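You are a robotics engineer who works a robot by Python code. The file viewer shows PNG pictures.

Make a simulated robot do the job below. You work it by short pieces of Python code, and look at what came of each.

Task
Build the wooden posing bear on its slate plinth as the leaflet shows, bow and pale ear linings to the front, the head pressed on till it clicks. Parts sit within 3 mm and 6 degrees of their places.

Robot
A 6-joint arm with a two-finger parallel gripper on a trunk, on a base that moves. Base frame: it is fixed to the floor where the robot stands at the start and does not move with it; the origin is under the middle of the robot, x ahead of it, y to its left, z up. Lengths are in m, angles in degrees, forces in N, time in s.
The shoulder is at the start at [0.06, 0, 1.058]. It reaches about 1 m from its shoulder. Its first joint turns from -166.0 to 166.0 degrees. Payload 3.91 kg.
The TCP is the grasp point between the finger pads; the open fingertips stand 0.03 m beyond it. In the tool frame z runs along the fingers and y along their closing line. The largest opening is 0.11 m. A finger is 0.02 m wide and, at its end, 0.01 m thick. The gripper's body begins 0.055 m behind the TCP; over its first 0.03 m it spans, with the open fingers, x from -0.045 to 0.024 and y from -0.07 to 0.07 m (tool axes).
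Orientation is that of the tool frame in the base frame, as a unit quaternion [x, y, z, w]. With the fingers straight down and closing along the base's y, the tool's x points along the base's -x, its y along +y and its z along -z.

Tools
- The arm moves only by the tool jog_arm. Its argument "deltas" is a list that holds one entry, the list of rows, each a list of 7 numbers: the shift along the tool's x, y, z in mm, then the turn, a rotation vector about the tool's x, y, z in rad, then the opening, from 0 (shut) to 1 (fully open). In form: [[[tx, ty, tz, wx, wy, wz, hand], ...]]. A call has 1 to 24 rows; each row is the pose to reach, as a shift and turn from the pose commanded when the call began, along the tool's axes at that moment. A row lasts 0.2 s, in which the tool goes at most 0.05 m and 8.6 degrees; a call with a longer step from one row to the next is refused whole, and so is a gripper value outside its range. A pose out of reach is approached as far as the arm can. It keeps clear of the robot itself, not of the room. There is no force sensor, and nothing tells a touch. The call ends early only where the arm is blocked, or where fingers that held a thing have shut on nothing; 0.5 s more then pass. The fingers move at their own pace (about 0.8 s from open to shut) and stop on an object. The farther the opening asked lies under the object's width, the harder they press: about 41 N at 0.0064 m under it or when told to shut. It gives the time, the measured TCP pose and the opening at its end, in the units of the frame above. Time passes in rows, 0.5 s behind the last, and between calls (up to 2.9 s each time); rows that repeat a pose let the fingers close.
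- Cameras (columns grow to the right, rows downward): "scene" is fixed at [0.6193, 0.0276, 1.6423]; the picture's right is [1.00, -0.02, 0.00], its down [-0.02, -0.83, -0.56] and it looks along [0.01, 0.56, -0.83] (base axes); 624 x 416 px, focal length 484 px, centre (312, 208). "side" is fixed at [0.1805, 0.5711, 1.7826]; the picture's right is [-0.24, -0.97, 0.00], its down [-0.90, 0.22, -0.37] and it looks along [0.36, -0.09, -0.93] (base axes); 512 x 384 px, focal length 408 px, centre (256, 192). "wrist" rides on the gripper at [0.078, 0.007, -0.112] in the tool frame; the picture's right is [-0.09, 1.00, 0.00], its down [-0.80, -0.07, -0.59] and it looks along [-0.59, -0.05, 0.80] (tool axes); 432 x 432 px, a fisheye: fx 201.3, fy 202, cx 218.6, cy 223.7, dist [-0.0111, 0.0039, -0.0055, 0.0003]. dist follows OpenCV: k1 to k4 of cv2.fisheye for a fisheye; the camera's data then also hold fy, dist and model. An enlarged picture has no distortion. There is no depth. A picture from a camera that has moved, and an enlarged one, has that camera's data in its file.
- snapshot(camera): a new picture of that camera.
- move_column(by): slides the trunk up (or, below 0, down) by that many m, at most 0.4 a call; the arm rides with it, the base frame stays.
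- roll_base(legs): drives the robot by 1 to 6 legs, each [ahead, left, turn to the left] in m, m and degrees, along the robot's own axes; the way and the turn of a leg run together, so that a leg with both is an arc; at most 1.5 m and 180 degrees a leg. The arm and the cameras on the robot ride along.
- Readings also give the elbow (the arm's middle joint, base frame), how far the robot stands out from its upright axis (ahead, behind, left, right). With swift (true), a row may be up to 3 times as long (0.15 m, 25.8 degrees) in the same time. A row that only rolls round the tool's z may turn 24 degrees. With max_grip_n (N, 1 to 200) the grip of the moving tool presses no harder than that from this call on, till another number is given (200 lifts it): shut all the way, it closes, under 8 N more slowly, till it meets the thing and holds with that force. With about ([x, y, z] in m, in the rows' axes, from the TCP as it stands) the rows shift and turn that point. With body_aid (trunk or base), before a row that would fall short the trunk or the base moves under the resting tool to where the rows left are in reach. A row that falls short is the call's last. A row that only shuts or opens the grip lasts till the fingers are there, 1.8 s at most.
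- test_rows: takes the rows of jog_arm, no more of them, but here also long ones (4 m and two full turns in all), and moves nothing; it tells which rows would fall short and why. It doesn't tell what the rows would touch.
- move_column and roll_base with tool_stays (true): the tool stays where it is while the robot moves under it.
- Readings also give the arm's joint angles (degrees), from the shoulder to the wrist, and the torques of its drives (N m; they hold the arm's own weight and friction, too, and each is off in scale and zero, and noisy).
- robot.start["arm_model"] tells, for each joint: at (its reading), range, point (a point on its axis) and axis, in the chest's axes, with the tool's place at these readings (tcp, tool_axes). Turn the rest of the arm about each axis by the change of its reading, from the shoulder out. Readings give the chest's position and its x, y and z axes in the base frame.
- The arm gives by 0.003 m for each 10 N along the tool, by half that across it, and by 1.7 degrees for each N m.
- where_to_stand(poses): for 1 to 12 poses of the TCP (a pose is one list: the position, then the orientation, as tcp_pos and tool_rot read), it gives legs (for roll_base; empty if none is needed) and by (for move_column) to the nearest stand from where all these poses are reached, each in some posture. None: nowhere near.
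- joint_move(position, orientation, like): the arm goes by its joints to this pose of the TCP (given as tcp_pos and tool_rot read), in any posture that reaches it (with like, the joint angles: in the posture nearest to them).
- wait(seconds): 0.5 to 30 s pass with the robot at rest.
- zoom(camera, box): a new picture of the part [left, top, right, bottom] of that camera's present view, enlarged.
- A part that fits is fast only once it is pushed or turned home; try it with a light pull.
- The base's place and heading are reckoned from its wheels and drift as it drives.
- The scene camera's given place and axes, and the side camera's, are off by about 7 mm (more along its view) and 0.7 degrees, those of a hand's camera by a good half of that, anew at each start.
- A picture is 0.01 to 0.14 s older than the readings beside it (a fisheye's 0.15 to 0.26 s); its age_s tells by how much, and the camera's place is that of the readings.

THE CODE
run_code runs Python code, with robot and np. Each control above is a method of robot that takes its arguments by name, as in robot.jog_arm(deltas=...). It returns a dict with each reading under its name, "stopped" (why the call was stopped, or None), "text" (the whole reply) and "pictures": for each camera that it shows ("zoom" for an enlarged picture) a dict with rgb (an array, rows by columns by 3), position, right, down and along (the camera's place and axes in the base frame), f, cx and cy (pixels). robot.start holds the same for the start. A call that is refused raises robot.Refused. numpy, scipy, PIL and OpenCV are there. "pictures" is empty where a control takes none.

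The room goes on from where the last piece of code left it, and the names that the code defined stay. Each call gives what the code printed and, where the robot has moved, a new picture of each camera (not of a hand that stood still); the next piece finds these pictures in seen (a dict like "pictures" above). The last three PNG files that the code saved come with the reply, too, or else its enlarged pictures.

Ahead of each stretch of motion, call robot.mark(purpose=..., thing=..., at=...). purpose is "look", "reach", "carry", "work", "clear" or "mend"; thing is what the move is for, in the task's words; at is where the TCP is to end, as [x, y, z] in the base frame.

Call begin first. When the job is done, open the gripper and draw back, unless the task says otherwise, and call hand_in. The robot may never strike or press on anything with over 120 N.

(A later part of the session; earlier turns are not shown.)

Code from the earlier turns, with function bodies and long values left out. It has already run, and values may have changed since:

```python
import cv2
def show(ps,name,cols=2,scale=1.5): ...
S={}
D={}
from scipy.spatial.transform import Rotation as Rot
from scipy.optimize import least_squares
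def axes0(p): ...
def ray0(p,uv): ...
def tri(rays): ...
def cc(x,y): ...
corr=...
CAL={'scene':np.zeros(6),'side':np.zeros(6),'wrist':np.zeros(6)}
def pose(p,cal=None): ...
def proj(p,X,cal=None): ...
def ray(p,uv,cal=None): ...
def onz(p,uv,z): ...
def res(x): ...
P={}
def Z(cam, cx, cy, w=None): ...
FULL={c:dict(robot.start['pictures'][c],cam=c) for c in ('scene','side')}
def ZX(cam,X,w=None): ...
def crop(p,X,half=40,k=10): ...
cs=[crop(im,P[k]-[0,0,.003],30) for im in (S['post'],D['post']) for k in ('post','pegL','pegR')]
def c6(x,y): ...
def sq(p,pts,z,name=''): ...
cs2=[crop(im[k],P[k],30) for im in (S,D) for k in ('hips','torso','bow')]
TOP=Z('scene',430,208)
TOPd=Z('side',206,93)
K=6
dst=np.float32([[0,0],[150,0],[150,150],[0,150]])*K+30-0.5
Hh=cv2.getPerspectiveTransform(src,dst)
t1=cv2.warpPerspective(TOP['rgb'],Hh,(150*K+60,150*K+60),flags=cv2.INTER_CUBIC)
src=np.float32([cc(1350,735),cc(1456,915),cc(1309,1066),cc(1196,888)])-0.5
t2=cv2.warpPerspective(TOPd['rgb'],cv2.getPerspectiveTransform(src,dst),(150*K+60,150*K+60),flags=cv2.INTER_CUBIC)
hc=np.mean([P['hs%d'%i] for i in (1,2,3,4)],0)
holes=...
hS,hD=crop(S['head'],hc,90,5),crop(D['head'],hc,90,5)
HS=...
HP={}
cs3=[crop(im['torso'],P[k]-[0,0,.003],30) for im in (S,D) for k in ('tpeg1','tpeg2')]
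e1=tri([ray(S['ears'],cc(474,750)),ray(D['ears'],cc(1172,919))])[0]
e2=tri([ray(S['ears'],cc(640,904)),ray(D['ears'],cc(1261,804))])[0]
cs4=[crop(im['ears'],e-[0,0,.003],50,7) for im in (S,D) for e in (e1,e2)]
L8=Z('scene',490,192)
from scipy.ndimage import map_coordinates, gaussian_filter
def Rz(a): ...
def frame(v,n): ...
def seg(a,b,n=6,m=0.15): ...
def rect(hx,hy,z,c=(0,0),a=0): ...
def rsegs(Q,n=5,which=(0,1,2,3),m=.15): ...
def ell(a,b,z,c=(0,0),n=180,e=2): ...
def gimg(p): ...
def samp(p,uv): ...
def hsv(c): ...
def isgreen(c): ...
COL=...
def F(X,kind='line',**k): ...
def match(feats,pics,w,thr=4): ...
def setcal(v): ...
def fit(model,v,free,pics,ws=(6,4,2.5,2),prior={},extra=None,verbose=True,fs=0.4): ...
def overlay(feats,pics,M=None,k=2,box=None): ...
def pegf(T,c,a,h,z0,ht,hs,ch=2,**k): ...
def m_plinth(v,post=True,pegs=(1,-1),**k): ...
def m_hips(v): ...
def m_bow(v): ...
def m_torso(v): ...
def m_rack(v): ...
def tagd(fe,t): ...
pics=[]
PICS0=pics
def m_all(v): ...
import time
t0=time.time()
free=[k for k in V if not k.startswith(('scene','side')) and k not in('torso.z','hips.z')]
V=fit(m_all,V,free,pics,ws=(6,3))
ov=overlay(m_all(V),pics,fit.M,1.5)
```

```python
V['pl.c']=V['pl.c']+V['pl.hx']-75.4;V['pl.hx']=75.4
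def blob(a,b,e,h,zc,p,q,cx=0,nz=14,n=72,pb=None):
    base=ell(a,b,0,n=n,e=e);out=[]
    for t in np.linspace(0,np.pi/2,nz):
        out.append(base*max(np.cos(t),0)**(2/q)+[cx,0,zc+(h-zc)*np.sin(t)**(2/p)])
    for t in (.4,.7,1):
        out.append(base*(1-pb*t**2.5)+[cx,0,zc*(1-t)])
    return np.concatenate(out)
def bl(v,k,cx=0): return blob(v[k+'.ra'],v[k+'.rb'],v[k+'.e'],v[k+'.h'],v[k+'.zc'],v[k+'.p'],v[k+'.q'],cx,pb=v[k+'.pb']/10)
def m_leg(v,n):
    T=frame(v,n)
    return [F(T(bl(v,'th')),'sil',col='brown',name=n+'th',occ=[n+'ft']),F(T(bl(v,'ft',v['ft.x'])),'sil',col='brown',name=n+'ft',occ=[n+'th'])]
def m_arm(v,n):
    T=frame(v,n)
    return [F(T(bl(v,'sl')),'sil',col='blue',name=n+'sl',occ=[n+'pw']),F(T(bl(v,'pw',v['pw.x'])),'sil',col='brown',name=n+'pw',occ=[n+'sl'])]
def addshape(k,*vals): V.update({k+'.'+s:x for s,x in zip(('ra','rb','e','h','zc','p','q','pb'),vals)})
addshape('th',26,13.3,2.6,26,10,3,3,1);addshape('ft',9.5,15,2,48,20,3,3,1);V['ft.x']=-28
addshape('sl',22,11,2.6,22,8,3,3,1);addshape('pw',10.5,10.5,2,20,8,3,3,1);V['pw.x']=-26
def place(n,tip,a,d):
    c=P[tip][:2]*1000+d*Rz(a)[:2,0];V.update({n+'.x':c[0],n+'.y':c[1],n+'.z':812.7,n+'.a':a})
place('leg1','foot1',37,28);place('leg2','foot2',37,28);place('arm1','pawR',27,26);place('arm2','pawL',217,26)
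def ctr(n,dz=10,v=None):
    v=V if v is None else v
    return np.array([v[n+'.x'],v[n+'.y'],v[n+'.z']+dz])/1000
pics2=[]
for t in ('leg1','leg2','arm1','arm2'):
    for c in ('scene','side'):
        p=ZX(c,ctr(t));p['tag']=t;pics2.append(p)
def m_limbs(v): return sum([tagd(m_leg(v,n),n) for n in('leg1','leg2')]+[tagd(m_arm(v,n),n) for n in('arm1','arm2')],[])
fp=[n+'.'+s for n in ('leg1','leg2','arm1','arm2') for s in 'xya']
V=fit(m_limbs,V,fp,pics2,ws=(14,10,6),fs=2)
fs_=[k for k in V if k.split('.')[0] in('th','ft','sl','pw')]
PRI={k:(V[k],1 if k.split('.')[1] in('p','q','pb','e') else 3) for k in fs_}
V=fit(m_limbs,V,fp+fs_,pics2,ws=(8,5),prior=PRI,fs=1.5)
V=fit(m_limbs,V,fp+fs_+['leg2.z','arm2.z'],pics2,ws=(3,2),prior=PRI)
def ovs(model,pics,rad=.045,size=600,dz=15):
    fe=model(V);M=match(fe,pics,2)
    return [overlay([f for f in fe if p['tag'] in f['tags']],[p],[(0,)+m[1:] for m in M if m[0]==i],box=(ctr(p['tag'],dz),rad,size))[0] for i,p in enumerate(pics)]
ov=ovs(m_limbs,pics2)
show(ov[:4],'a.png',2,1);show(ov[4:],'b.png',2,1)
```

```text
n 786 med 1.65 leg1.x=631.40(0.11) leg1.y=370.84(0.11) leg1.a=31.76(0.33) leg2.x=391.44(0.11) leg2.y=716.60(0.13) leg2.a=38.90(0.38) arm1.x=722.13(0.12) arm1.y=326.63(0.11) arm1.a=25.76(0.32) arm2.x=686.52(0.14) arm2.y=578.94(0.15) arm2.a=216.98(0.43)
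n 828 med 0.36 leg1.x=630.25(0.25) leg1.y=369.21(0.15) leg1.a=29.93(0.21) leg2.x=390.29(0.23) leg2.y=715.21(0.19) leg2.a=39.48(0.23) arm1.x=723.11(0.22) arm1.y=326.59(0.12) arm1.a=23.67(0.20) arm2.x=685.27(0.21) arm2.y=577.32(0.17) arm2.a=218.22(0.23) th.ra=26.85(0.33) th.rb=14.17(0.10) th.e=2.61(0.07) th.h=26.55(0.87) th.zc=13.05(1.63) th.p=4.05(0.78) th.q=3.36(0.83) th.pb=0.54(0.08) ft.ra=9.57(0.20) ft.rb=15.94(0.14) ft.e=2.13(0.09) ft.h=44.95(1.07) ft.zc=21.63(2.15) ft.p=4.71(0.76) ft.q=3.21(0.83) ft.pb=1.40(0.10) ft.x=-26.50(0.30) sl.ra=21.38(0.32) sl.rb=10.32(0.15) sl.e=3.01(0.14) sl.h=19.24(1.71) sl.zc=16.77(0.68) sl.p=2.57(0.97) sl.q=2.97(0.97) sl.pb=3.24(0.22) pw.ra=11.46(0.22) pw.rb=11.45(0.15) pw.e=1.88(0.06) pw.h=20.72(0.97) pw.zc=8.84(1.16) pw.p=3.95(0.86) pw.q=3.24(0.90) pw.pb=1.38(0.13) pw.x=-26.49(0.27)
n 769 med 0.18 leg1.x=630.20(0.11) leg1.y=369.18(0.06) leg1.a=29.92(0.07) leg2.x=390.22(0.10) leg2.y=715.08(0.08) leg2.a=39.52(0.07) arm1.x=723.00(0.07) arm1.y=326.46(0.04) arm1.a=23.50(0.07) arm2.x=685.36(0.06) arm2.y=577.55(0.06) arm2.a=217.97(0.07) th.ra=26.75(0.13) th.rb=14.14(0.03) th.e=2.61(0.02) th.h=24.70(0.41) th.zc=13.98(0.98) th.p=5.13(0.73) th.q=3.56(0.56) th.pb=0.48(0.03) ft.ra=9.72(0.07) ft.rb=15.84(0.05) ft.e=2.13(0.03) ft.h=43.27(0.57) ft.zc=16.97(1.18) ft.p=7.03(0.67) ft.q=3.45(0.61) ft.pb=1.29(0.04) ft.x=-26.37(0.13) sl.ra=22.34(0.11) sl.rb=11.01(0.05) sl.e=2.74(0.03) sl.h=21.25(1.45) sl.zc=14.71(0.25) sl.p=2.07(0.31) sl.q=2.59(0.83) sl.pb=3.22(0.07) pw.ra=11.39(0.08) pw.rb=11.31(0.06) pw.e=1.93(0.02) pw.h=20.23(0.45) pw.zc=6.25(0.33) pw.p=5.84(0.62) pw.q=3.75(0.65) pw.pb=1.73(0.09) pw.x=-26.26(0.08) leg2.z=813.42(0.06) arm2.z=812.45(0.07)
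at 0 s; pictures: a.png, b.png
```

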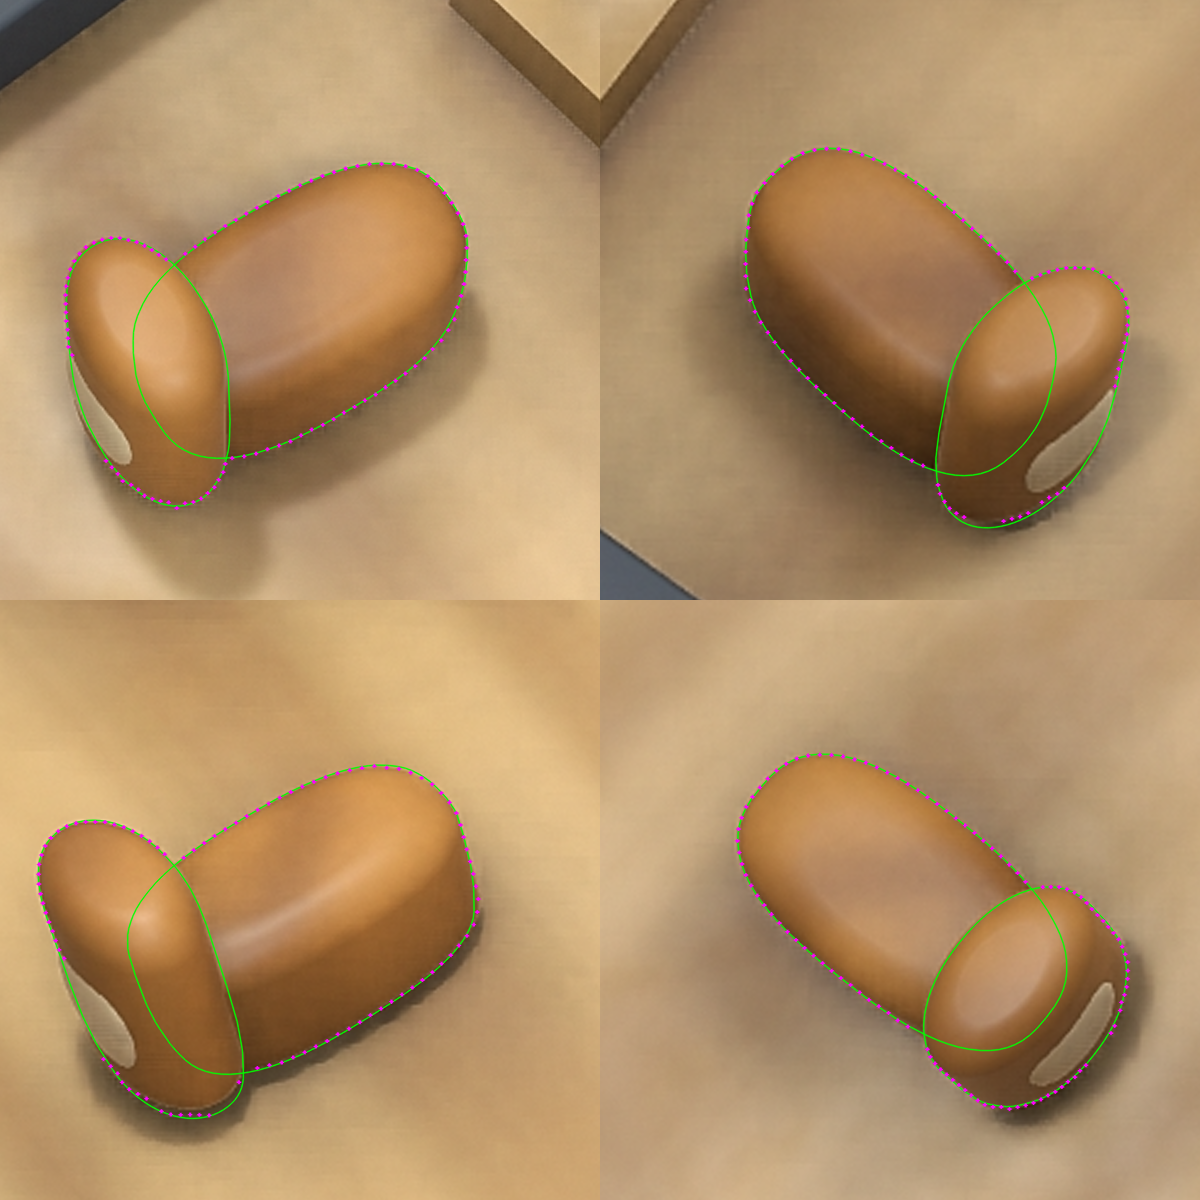

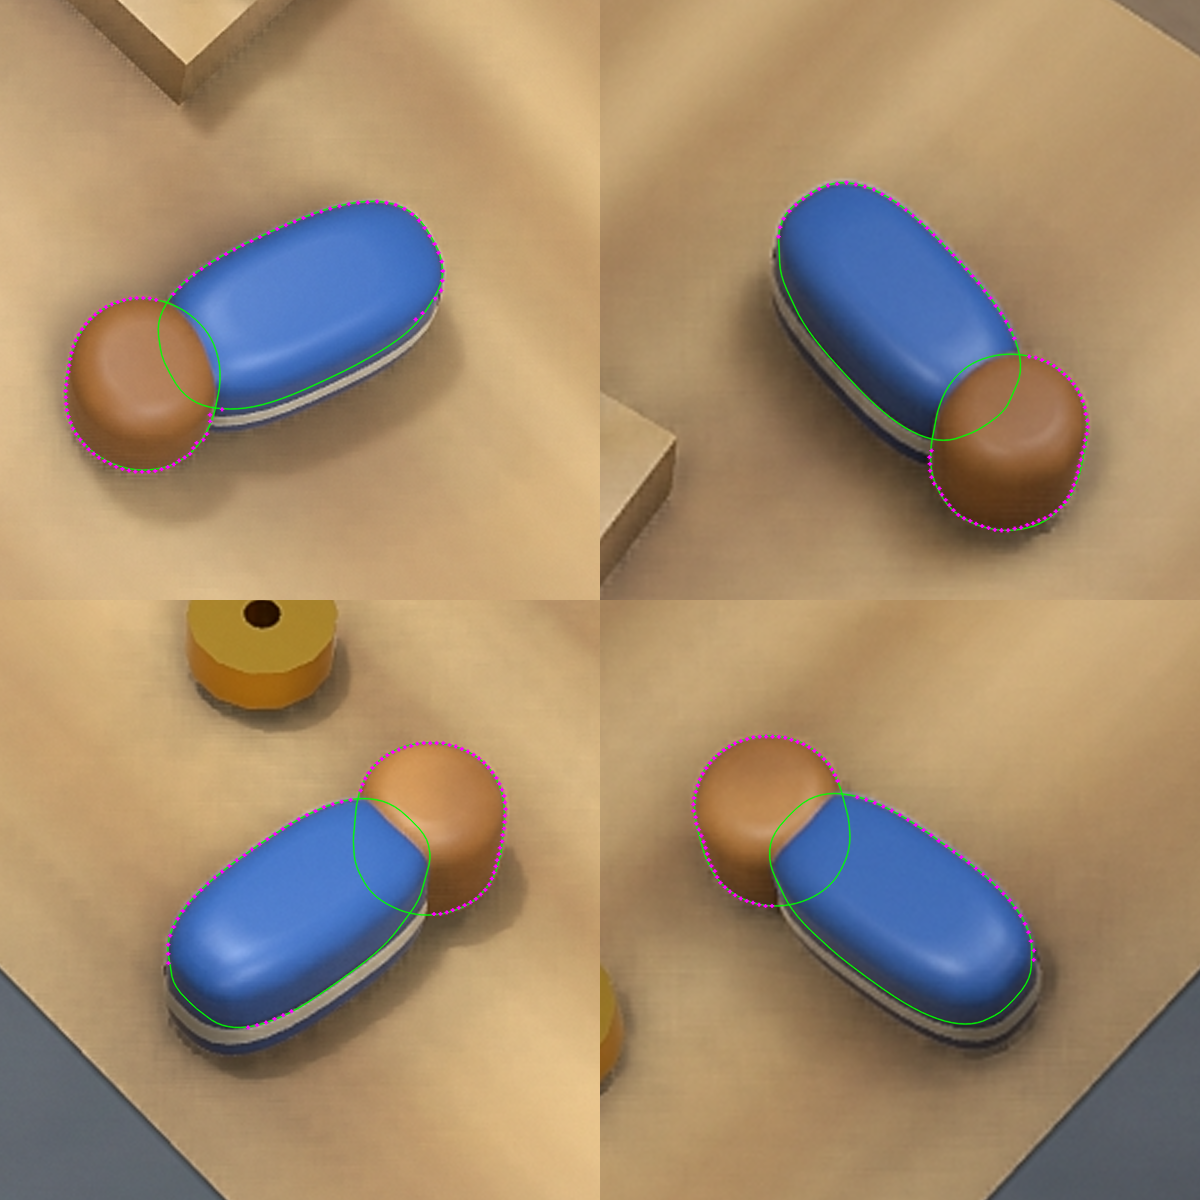

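```python
_match=match
def match(feats,pics,w,thr=4):
    out=[]
    for m in _match(feats,pics,w,thr):
        f=feats[m[1]]
        if 'N' in f:
            d=pose(pics[m[0]])[1]-f['X'][m[2]];d/=np.linalg.norm(d,axis=1)[:,None]
            ok=(f['N'][m[2]]*d).sum(1)>f.get('nt',.2)
            if not ok.any(): continue
            m=m[:2]+tuple(a[ok] for a in m[2:7])+(m[7],)
        out.append(m)
    return out
def loop(T,X,nz=0,**k):
    t=np.roll(X,-1,0)-np.roll(X,1,0);N=np.stack([t[:,1],-t[:,0],0*t[:,0]],1);N/=np.linalg.norm(N,axis=1)[:,None];N[:,2]=nz
    return F(T(X),N=(T(N)-T(0*N))*1000,**k)
def ell2(a,b,z,e,n=60):
    t=np.linspace(0,2*np.pi,n,endpoint=False);c,s=np.cos(t),np.sin(t);r=(abs(c)**e+abs(s)**e)**(-1/e)
    return np.stack([a*r*c,b*r*s,np.full(n,z)],1)
def m_arm(v,n):
    T=frame(v,n)
    return [F(T(bl(v,'sl')),'sil',col='blue',name=n+'sl',occ=[n+'pw',n+'lo']),F(T(bl(v,'pw',v['pw.x'])),'sil',col='brown',name=n+'pw',occ=[n+'sl']),
            F(T(np.r_[ell2(22.8,11.5,0,2.7),ell2(22.8,11.5,8,2.7)]),'hid',name=n+'lo')]+\
           [loop(T,ell2(v['st.ra'],v['st.rb'],v[z],v['st.e']),occ=[n+'pw']) for z in('st.z0','st.z1')]
V.update({'st.ra':22.6,'st.rb':11.3,'st.e':2.7,'st.z0':4.5,'st.z1':8.5,'sl.pb':.5,'sl.zc':9,'sl.p':4})
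for k in('sl.pb','sl.zc','sl.p'): PRI[k]=(V[k],.3)
st=[k for k in V if k.startswith('st.')]
V=fit(m_limbs,V,['st.z0','st.z1'],pics2[4:],ws=(3,2))
V=fit(m_limbs,V,fp+fs_+st+['leg2.z','arm2.z'],pics2,ws=(2,1.5),prior=PRI)
def hz(v,x,y): return v['head.zc']+v['head.rz']*np.sqrt(np.maximum(1-(x/v['head.ra'])**2-(y/v['head.rb'])**2,0))
SPH=np.concatenate([ell(np.cos(t),np.cos(t),np.sin(t),n=72) for t in np.linspace(-1.5,1.5,40)])
def m_head(v):
    T=frame(v,'head')
    E=SPH*[v['head.ra'],v['head.rb'],v['head.rz']]+[0,0,v['head.zc']];E[:,2]=np.maximum(E[:,2],0)
    fe=[F(T(E),'sil',col='brown',name='head',n=120)]
    w=v['slot.w']
    for s in(1,-1):
        y0,y1=s*v['slot.y0'],s*v['slot.y1']
        for a,b,n in(((w,y0,0),(w,y1,0),10),((-w,y0,0),(-w,y1,0),10),((w,y0,0),(-w,y0,0),5),((w,y1,0),(-w,y1,0),5)):
            X=seg(a,b,n,.12);X[:,2]=hz(v,X[:,0],X[:,1]);X[:,0]+=v['slot.x']
            N=(X-[0,0,v['head.zc']])/27
            fe.append(F(T(X),N=(T(N)-T(0*N))*1000,nt=.3))
    fe.append(F(T(SPH[::3]*[v['nose.ra'],v['nose.rb'],v['nose.rz']]+[v['nose.x'],0,v['nose.z']]),'sil',occ=['head'],n=20,name='nose'))
    return fe
V.update({'head.x':359.5,'head.y':822.7,'head.z':813.5,'head.a':-97.6,'head.ra':26,'head.rb':29,'head.rz':26,'head.zc':22.3,'slot.w':4.5,'slot.y0':5.9,'slot.y1':22.6,'slot.x':0,
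          'nose.ra':3,'nose.rb':4.3,'nose.rz':3,'nose.x':-33.5,'nose.z':20})
def circx(r,x,n=48):
    E=ell(r,r,x,n=n);return E[:,[2,0,1]]
def m_ear(v,n):
    T=frame(v,n);r=v['ear.r'];t=v['ear.t'];c=v['ear.c']
    N=np.tile([-1.,0,0],(30,1))
    return [F(T(np.r_[circx(r,t-c),circx(r,c-t),circx(r-v['ear.c2'],t),circx(r-v['ear.c2'],-t)]),'sil',col='brown',name=n,occ=[n+'st']),
            F(T(np.r_[rect(3.5,5,-9),rect(3.5,5,-26)]),'hid',name=n+'st'),
            F(T(circx(v['ear.rl'],-t-v['ear.tl'],30)+[0,0,v['ear.zl']]),N=(T(N)-T(0*N))*1000)]
V.update({'ear.r':11.8,'ear.t':4,'ear.c':1.4,'ear.c2':1.4,'ear.rl':6.7,'ear.tl':.2,'ear.zl':0})
for n,e in(('ear1',e1),('ear2',e2)): V.update({n+'.x':e[0]*1000,n+'.y':e[1]*1000,n+'.z':e[2]*1000,n+'.a':41.5})
pics3=[]
for t in ('head','ear1','ear2'):
    for c in ('scene','side'):
        p=ZX(c,ctr(t));p['tag']=t;pics3.append(p)
def m_he(v): return tagd(m_head(v),'head')+tagd(m_ear(v,'ear1'),'ear1')+tagd(m_ear(v,'ear2'),'ear2')
fh=[k for k in V if k.split('.')[0] in('head','slot','nose','ear','ear1','ear2') and k!='head.z']
PRI.update({k:(V[k],.3) for k in('nose.ra','nose.rz','nose.x','ear.c','ear.c2','ear.tl')})
V=fit(m_he,V,fh,pics3,ws=(5,3,2),prior=PRI)
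ov=ovs(m_limbs,pics2);show(ov[4:],'a.png',2,1)
show(ovs(m_he,pics3[:2],dz=22)+ovs(m_he,pics3[2:4],.018,dz=0),'b.png',2,1)
```

```text
n 472 med 0.24 st.z0=3.78(0.05) st.z1=8.00(0.05)
n 861 med 0.14 leg1.x=630.24(0.10) leg1.y=369.19(0.06) leg1.a=30.02(0.07) leg2.x=390.25(0.09) leg2.y=715.10(0.08) leg2.a=39.49(0.07) arm1.x=723.04(0.06) arm1.y=326.44(0.03) arm1.a=23.46(0.06) arm2.x=685.38(0.05) arm2.y=577.51(0.05) arm2.a=218.03(0.06) th.ra=26.73(0.13) th.rb=14.15(0.03) th.e=2.60(0.02) th.h=24.68(0.46) th.zc=14.21(0.94) th.p=4.91(0.72) th.q=3.56(0.65) th.pb=0.48(0.03) ft.ra=9.77(0.07) ft.rb=15.78(0.05) ft.e=2.15(0.03) ft.h=43.46(0.56) ft.zc=15.04(0.98) ft.p=6.88(0.59) ft.q=3.57(0.60) ft.pb=1.34(0.04) ft.x=-26.42(0.12) sl.ra=22.70(0.11) sl.rb=11.24(0.07) sl.e=2.77(0.04) sl.h=21.01(0.62) sl.zc=9.06(0.29) sl.p=4.13(0.28) sl.q=3.01(0.58) sl.pb=0.50(0.30) pw.ra=11.44(0.08) pw.rb=11.31(0.06) pw.e=1.94(0.02) pw.h=20.26(0.47) pw.zc=6.10(0.32) pw.p=5.88(0.60) pw.q=3.60(0.62) pw.pb=1.79(0.09) pw.x=-26.22(0.08) st.ra=22.73(0.10) st.rb=11.50(0.07) st.e=2.77(0.03) st.z0=4.25(0.20) st.z1=8.48(0.20) leg2.z=813.45(0.06) arm2.z=812.48(0.06)
n 686 med 0.13 head.x=359.34(0.02) head.y=822.60(0.03) head.a=-97.60(0.08) head.ra=26.89(0.03) head.rb=29.24(0.02) head.rz=28.41(0.05) head.zc=19.71(0.04) slot.w=4.57(0.02) slot.y0=5.88(0.04) slot.y1=22.66(0.04) slot.x=-0.16(0.03) nose.ra=2.73(0.15) nose.rb=4.35(0.08) nose.rz=2.98(0.30) nose.x=-33.89(0.18) nose.z=18.54(0.51) ear.r=11.59(0.02) ear.t=4.11(0.04) ear.c=1.58(0.06) ear.c2=1.56(0.08) ear.rl=6.60(0.03) ear.tl=-0.01(0.06) ear.zl=0.84(0.11) ear1.x=680.39(0.02) ear1.y=424.22(0.03) ear1.z=841.97(0.07) ear1.a=41.67(0.17) ear2.x=711.36(0.02) ear2.y=389.42(0.03) ear2.z=841.77(0.08) ear2.a=41.61(0.17)
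at 0 s; pictures: a.png, b.png
```

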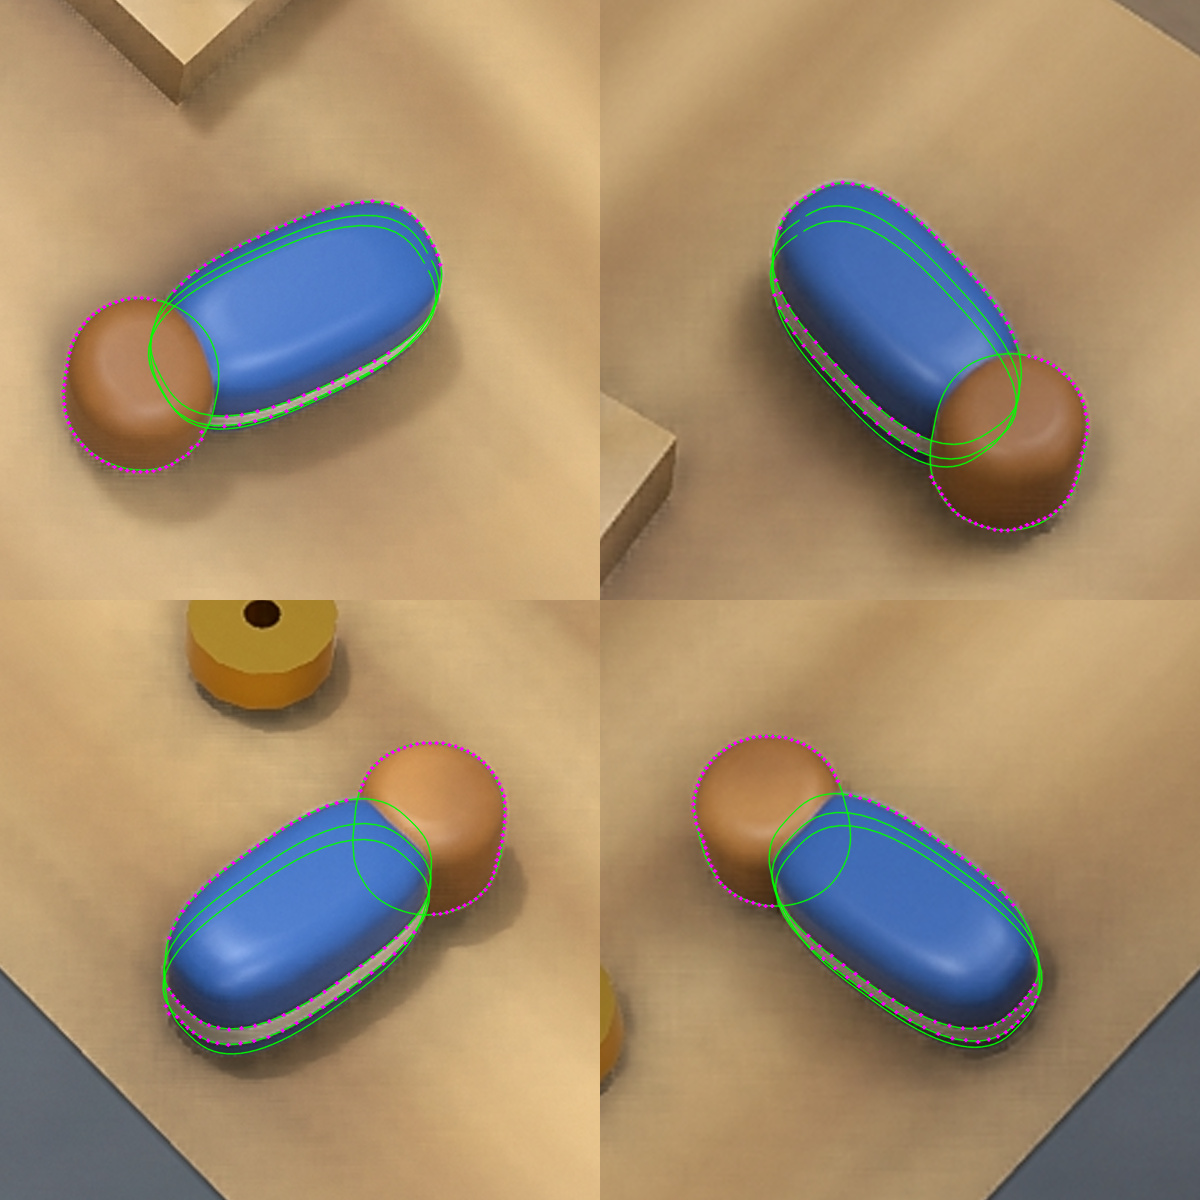

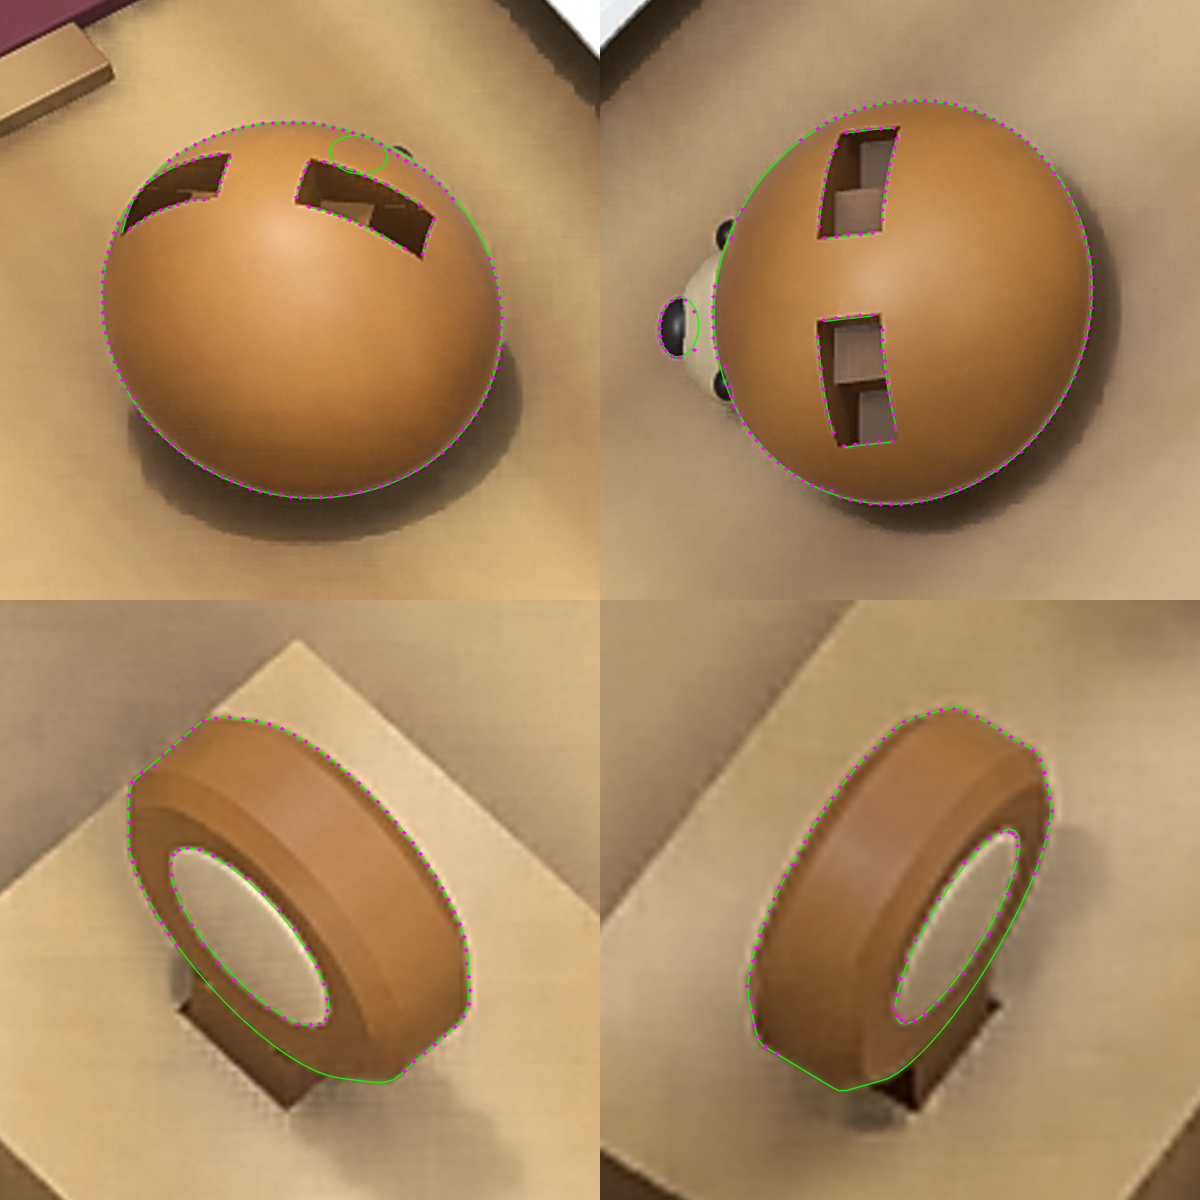

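```python
allp=PICS0+pics2+pics3
def m_every(v): return m_all(v)+m_limbs(v)+m_he(v)
names=['pl','hips','bow','torso','rack','leg1','leg2','arm1','arm2','head','ear1','ear2']
camk=['%s.%d'%(c,i) for c in('scene','side') for i in range(6)]
pr={k:(0,7 if int(k[-1]) in(0,1,2,5) else 4) for k in camk}
V0=dict(V)
def ex(u): return [(u['leg1.z']-u['leg2.z'])/.05,(u['arm1.z']-u['arm2.z'])/.05,(u['ear1.z']-u['ear2.z'])/.05]
t0=time.time()
V=fit(m_every,V,[n+'.'+s for n in names for s in 'xyza']+camk+['post.h','peg.x','peg.y','peg.h','pl.c','pl.hy','tp.y','rack.hy','rack.hx'],allp,ws=(2,2,1.5),prior=pr,extra=ex)
print(time.time()-t0)
for nm,a,b in (('paper near torso',ray(S['torso'],cc(387,750)),ray(D['torso'],cc(1098,1038))),('tab',ray(S['torso'],cc(401,786)),ray(D['torso'],cc(1145,1013))),
   ('paper near head',ray(S['leg2'],cc(771,158)),ray(D['leg2'],cc(1127,41))),('leaflet TL',ray(FULL['scene'],(379,5)),ray(FULL['side'],(47,94)))):
    print(nm,tri([a,b]))
def Rtool(psi): return Rz(psi)@np.diag([-1.,1,-1])
def q_of(R): return Rot.from_matrix(R).as_quat()
poses=[list(ctr(n,z))+list(q_of(Rtool(a))) for n,z,a in(('hips',52,42),('torso',45,36),('head',40,-97.6),('leg2',38,39),('arm1',36,23),('arm2',36,38),('pl',170,37),('hips',190,42))]
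print(robot.where_to_stand(poses=[[float(x) for x in p] for p in poses])['text'])
```

```text
n 3387 med 0.12 pl.x=617.89(1.59) pl.y=529.93(3.12) pl.z=834.92(3.90) pl.a=37.24(0.22) hips.x=796.92(1.57) hips.y=456.70(3.39) hips.z=813.75(3.91) hips.a=41.80(0.59) bow.x=503.06(1.73) bow.y=639.76(3.01) bow.z=810.98(3.91) bow.a=36.66(0.66) torso.x=578.25(2.11) torso.y=818.22(3.08) torso.z=813.54(3.91) torso.a=-53.66(0.22) rack.x=697.50(1.57) rack.y=406.96(3.22) rack.z=826.98(3.91) rack.a=41.53(0.23) leg1.x=631.91(1.60) leg1.y=369.40(3.13) leg1.z=812.60(3.90) leg1.a=29.95(0.23) leg2.x=391.84(1.87) leg2.y=715.94(2.98) leg2.z=812.69(3.91) leg2.a=39.49(0.23) arm1.x=724.66(1.64) arm1.y=326.60(3.26) arm1.z=812.92(3.91) arm1.a=23.48(0.23) arm2.x=687.10(1.64) arm2.y=577.82(3.21) arm2.z=812.88(3.91) arm2.a=218.07(0.23) head.x=360.88(2.13) head.y=823.43(2.98) head.z=813.22(3.91) head.a=-97.65(0.23) ear1.x=682.06(1.57) ear1.y=424.37(3.20) ear1.z=841.93(3.91) ear1.a=41.54(0.28) ear2.x=712.96(1.58) ear2.y=389.51(3.25) ear2.z=841.93(3.91) ear2.a=41.50(0.28) scene.0=-1.77(0.32) scene.1=-9.17(2.18) scene.2=5.48(3.23) scene.3=0.84(2.27) scene.4=2.68(3.08) scene.5=1.77(3.93) side.0=1.09(0.36) side.1=-1.71(1.45) side.2=5.67(3.61) side.3=2.43(3.05) side.4=3.19(2.20) side.5=0.19(3.65) post.h=102.90(0.07) peg.x=-48.16(0.02) peg.y=30.06(0.01) peg.h=12.41(0.04) pl.c=-36.40(0.03) pl.hy=75.48(0.03) tp.y=43.04(0.03) rack.hy=40.58(0.03) rack.hx=18.28(0.03)
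14.240617752075195
paper near torso (array([0.5522, 0.8817, 0.8308]), [np.float64(1.6769670604034417e-06), np.float64(1.6769670606719135e-06)])
tab (array([0.5562, 0.8686, 0.8305]), [np.float64(0.00015587226067993252), np.float64(0.0001558722606798473)])
paper near head (array([0.4496, 0.8095, 0.8301]), [np.float64(0.00013421842614264357), np.float64(0.00013421842614264094)])
leaflet TL (array([0.7619, 0.8671, 1.082 ]), [np.float64(0.00022958725578851874), np.float64(0.00022958725578869544)])
legs: [[0.225, 0.3, 0.0]]
by: 0.0
at 0 s; pictures: scene, wrist, side
```

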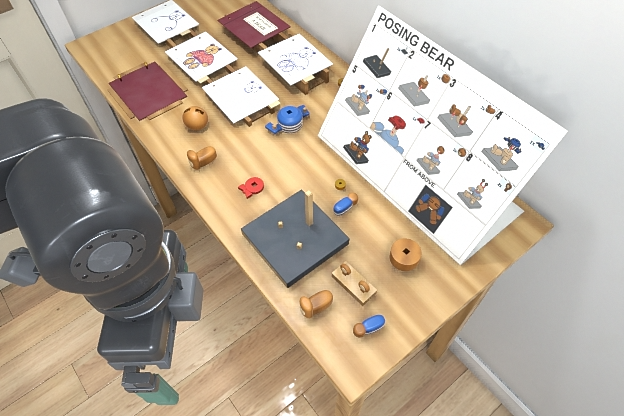

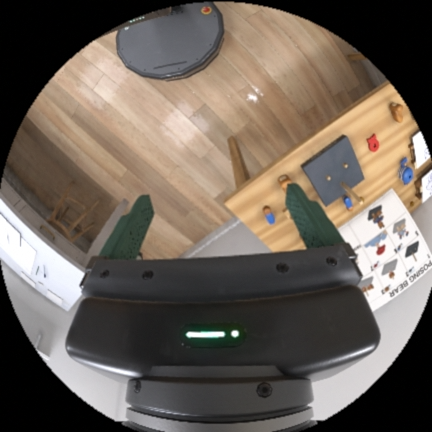

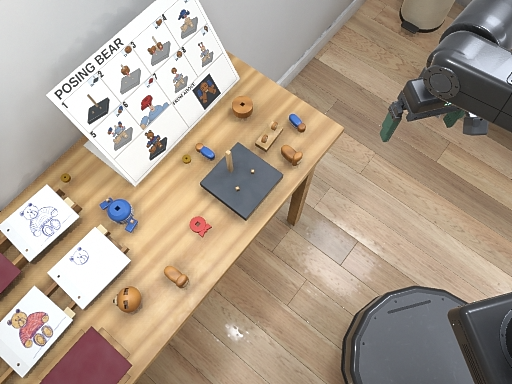

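```python
LAST=robot.start
CMD={'R':Rot.from_quat(LAST['tool_rot']).as_matrix(),'t':np.array(LAST['tcp_pos'],float),'h':1.0,'psi':0.0}
def row(t,R,h):
    return [float(x) for x in np.r_[CMD['R'].T@(np.array(t)-CMD['t'])*1000,Rot.from_matrix(CMD['R'].T@R).as_rotvec(),h]]
for sh in ([.065,.27,0],[.09,.31,0]):
  for n,z,a in(('hips',52,42),('hips',170,42),('torso',45,36),('torso',150,50),('head',40,-97.6),('leg2',38,39),('arm1',36,23),('arm2',36,38),('pl',170,127),('pl',80,-131)):
    r=robot.test_rows(deltas=[[row(ctr(n,z)-sh+[0,0,.1],Rtool(a),1),row(ctr(n,z)-sh,Rtool(a),1)]])
    print(sh,n,z,a,r['text'][:300])
```

```text
[0.065, 0.27, 0] hips 52 42 every row is in reach
[0.065, 0.27, 0] hips 170 42 every row is in reach
[0.065, 0.27, 0] torso 45 36 every row is in reach
[0.065, 0.27, 0] torso 150 50 every row is in reach
[0.065, 0.27, 0] head 40 -97.6 every row is in reach
[0.065, 0.27, 0] leg2 38 39 every row is in reach
[0.065, 0.27, 0] arm1 36 23 every row is in reach
[0.065, 0.27, 0] arm2 36 38 every row is in reach
[0.065, 0.27, 0] pl 170 127 every row is in reach
[0.065, 0.27, 0] pl 80 -131 every row is in reach
[0.09, 0.31, 0] hips 52 42 every row is in reach
[0.09, 0.31, 0] hips 170 42 every row is in reach
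[0.09, 0.31, 0] torso 45 36 every row is in reach
[0.09, 0.31, 0] torso 150 50 every row is in reach
[0.09, 0.31, 0] head 40 -97.6 every row is in reach
[0.09, 0.31, 0] leg2 38 39 every row is in reach
[0.09, 0.31, 0] arm1 36 23 every row is in reach
[0.09, 0.31, 0] arm2 36 38 every row is in reach
[0.09, 0.31, 0] pl 170 127 every row is in reach
[0.09, 0.31, 0] pl 80 -131 every row is in reach
at 0 s; pictures: scene, wrist, side
```

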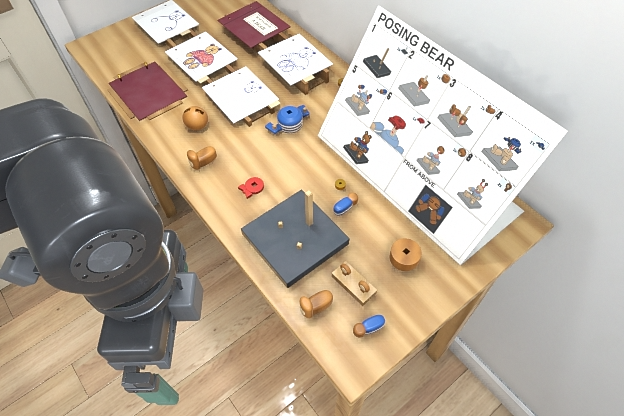

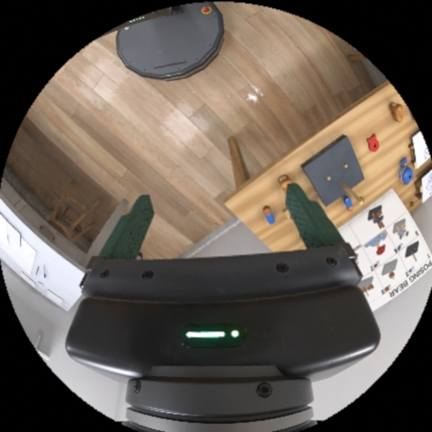

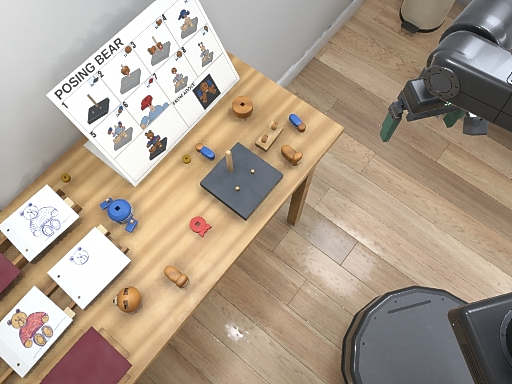

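```python
LOG=[]
def tcp(r=None):
    r=LAST if r is None else r
    return np.array(r['tcp_pos'],float),Rot.from_quat(r['tool_rot']).as_matrix()
def yaw_tilt(R):
    M=R@np.diag([-1.,1,-1]);a=np.degrees(np.arctan2(M[1,0]-M[0,1],M[0,0]+M[1,1]))
    return np.r_[a,np.degrees(Rot.from_matrix(Rz(-a)@M).as_rotvec()[:2])]
def rep(r):
    global LAST
    LAST=r;t,R=tcp();LOG.append((dict(CMD),{k:v for k,v in r.items() if k!='pictures'}))
    print('t',r['clock'],'stopped',r['stopped'],'tcp',np.round(t*1000,1),'yaw,tilt',np.round(yaw_tilt(R),2),'err',np.round((t-CMD['t'])*1000,1),'w',r['width'],'\n  q',r['joint angles'],'tau',r['joint torques'],'chest',r['chest position'])
t,R=tcp()
G0=(LAST,[ZX('scene',t+R@[0,-.06,-.02]),ZX('side',t+R@[0,.06,-.02]),ZX('side',t+R@[0,-.03,-.02])])
robot.mark(purpose='reach',thing='hips of the bear',at=[0.55,0.498,1.171])
r=robot.roll_base(legs=[[0.075,0.29,0]]);rep(r);print(r['text'])
t,R=tcp()
G1=(LAST,[ZX('scene',t+R@[0,-.06,-.02]),ZX('scene',t+R@[0,.06,0]),ZX('side',t+R@[0,.06,-.02]),ZX('side',t+R@[0,-.03,-.02])])
show(G0[1],'a.png');show(G1[1],'b.png')
WF=[Z('wrist',130,228,90),Z('wrist',312,218,90)];show(WF,'c.png',2,2)
```

```text
t 2.4 stopped None tcp [ 552.   505.9 1171.3] yaw,tilt [ 0.   -0.11  0.11] err [ 76.6 297.4   0.4] w 0.1099 
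  q [-34.6, 21.3, 0.0, 76.8, 0.0, 81.9, 34.6] tau [-0.27, -18.78, 0.91, -12.45, -0.89, -0.16, 0.2] chest [0.077, 0.2986, 1.0569]
clock: 2.4
tcp_pos: [0.552, 0.5059, 1.1713]
tool_rot: [0.0, 1.0, -0.001, -0.001]
width: 0.1099
joint angles: [-34.6, 21.3, 0.0, 76.8, 0.0, 81.9, 34.6]
joint torques: [-0.27, -18.78, 0.91, -12.45, -0.89, -0.16, 0.2]
elbow: [0.2251, 0.361, 1.4752]
trunk travel left (down, up): [-0.473, 0.067]
robot x, y, heading: [0.0794, 0.2977, -0.0]
stands out: [0.526, 0.28, 0.312, 0.28]
chest position: [0.077, 0.2986, 1.0569]
chest axes: [[1.0, 0.0, -0.0007], [0.0, 1.0, -0.0009], [0.0007, 0.0009, 1.0]]
at 2 s; pictures: scene, wrist, side, a.png, b.png, c.png
```

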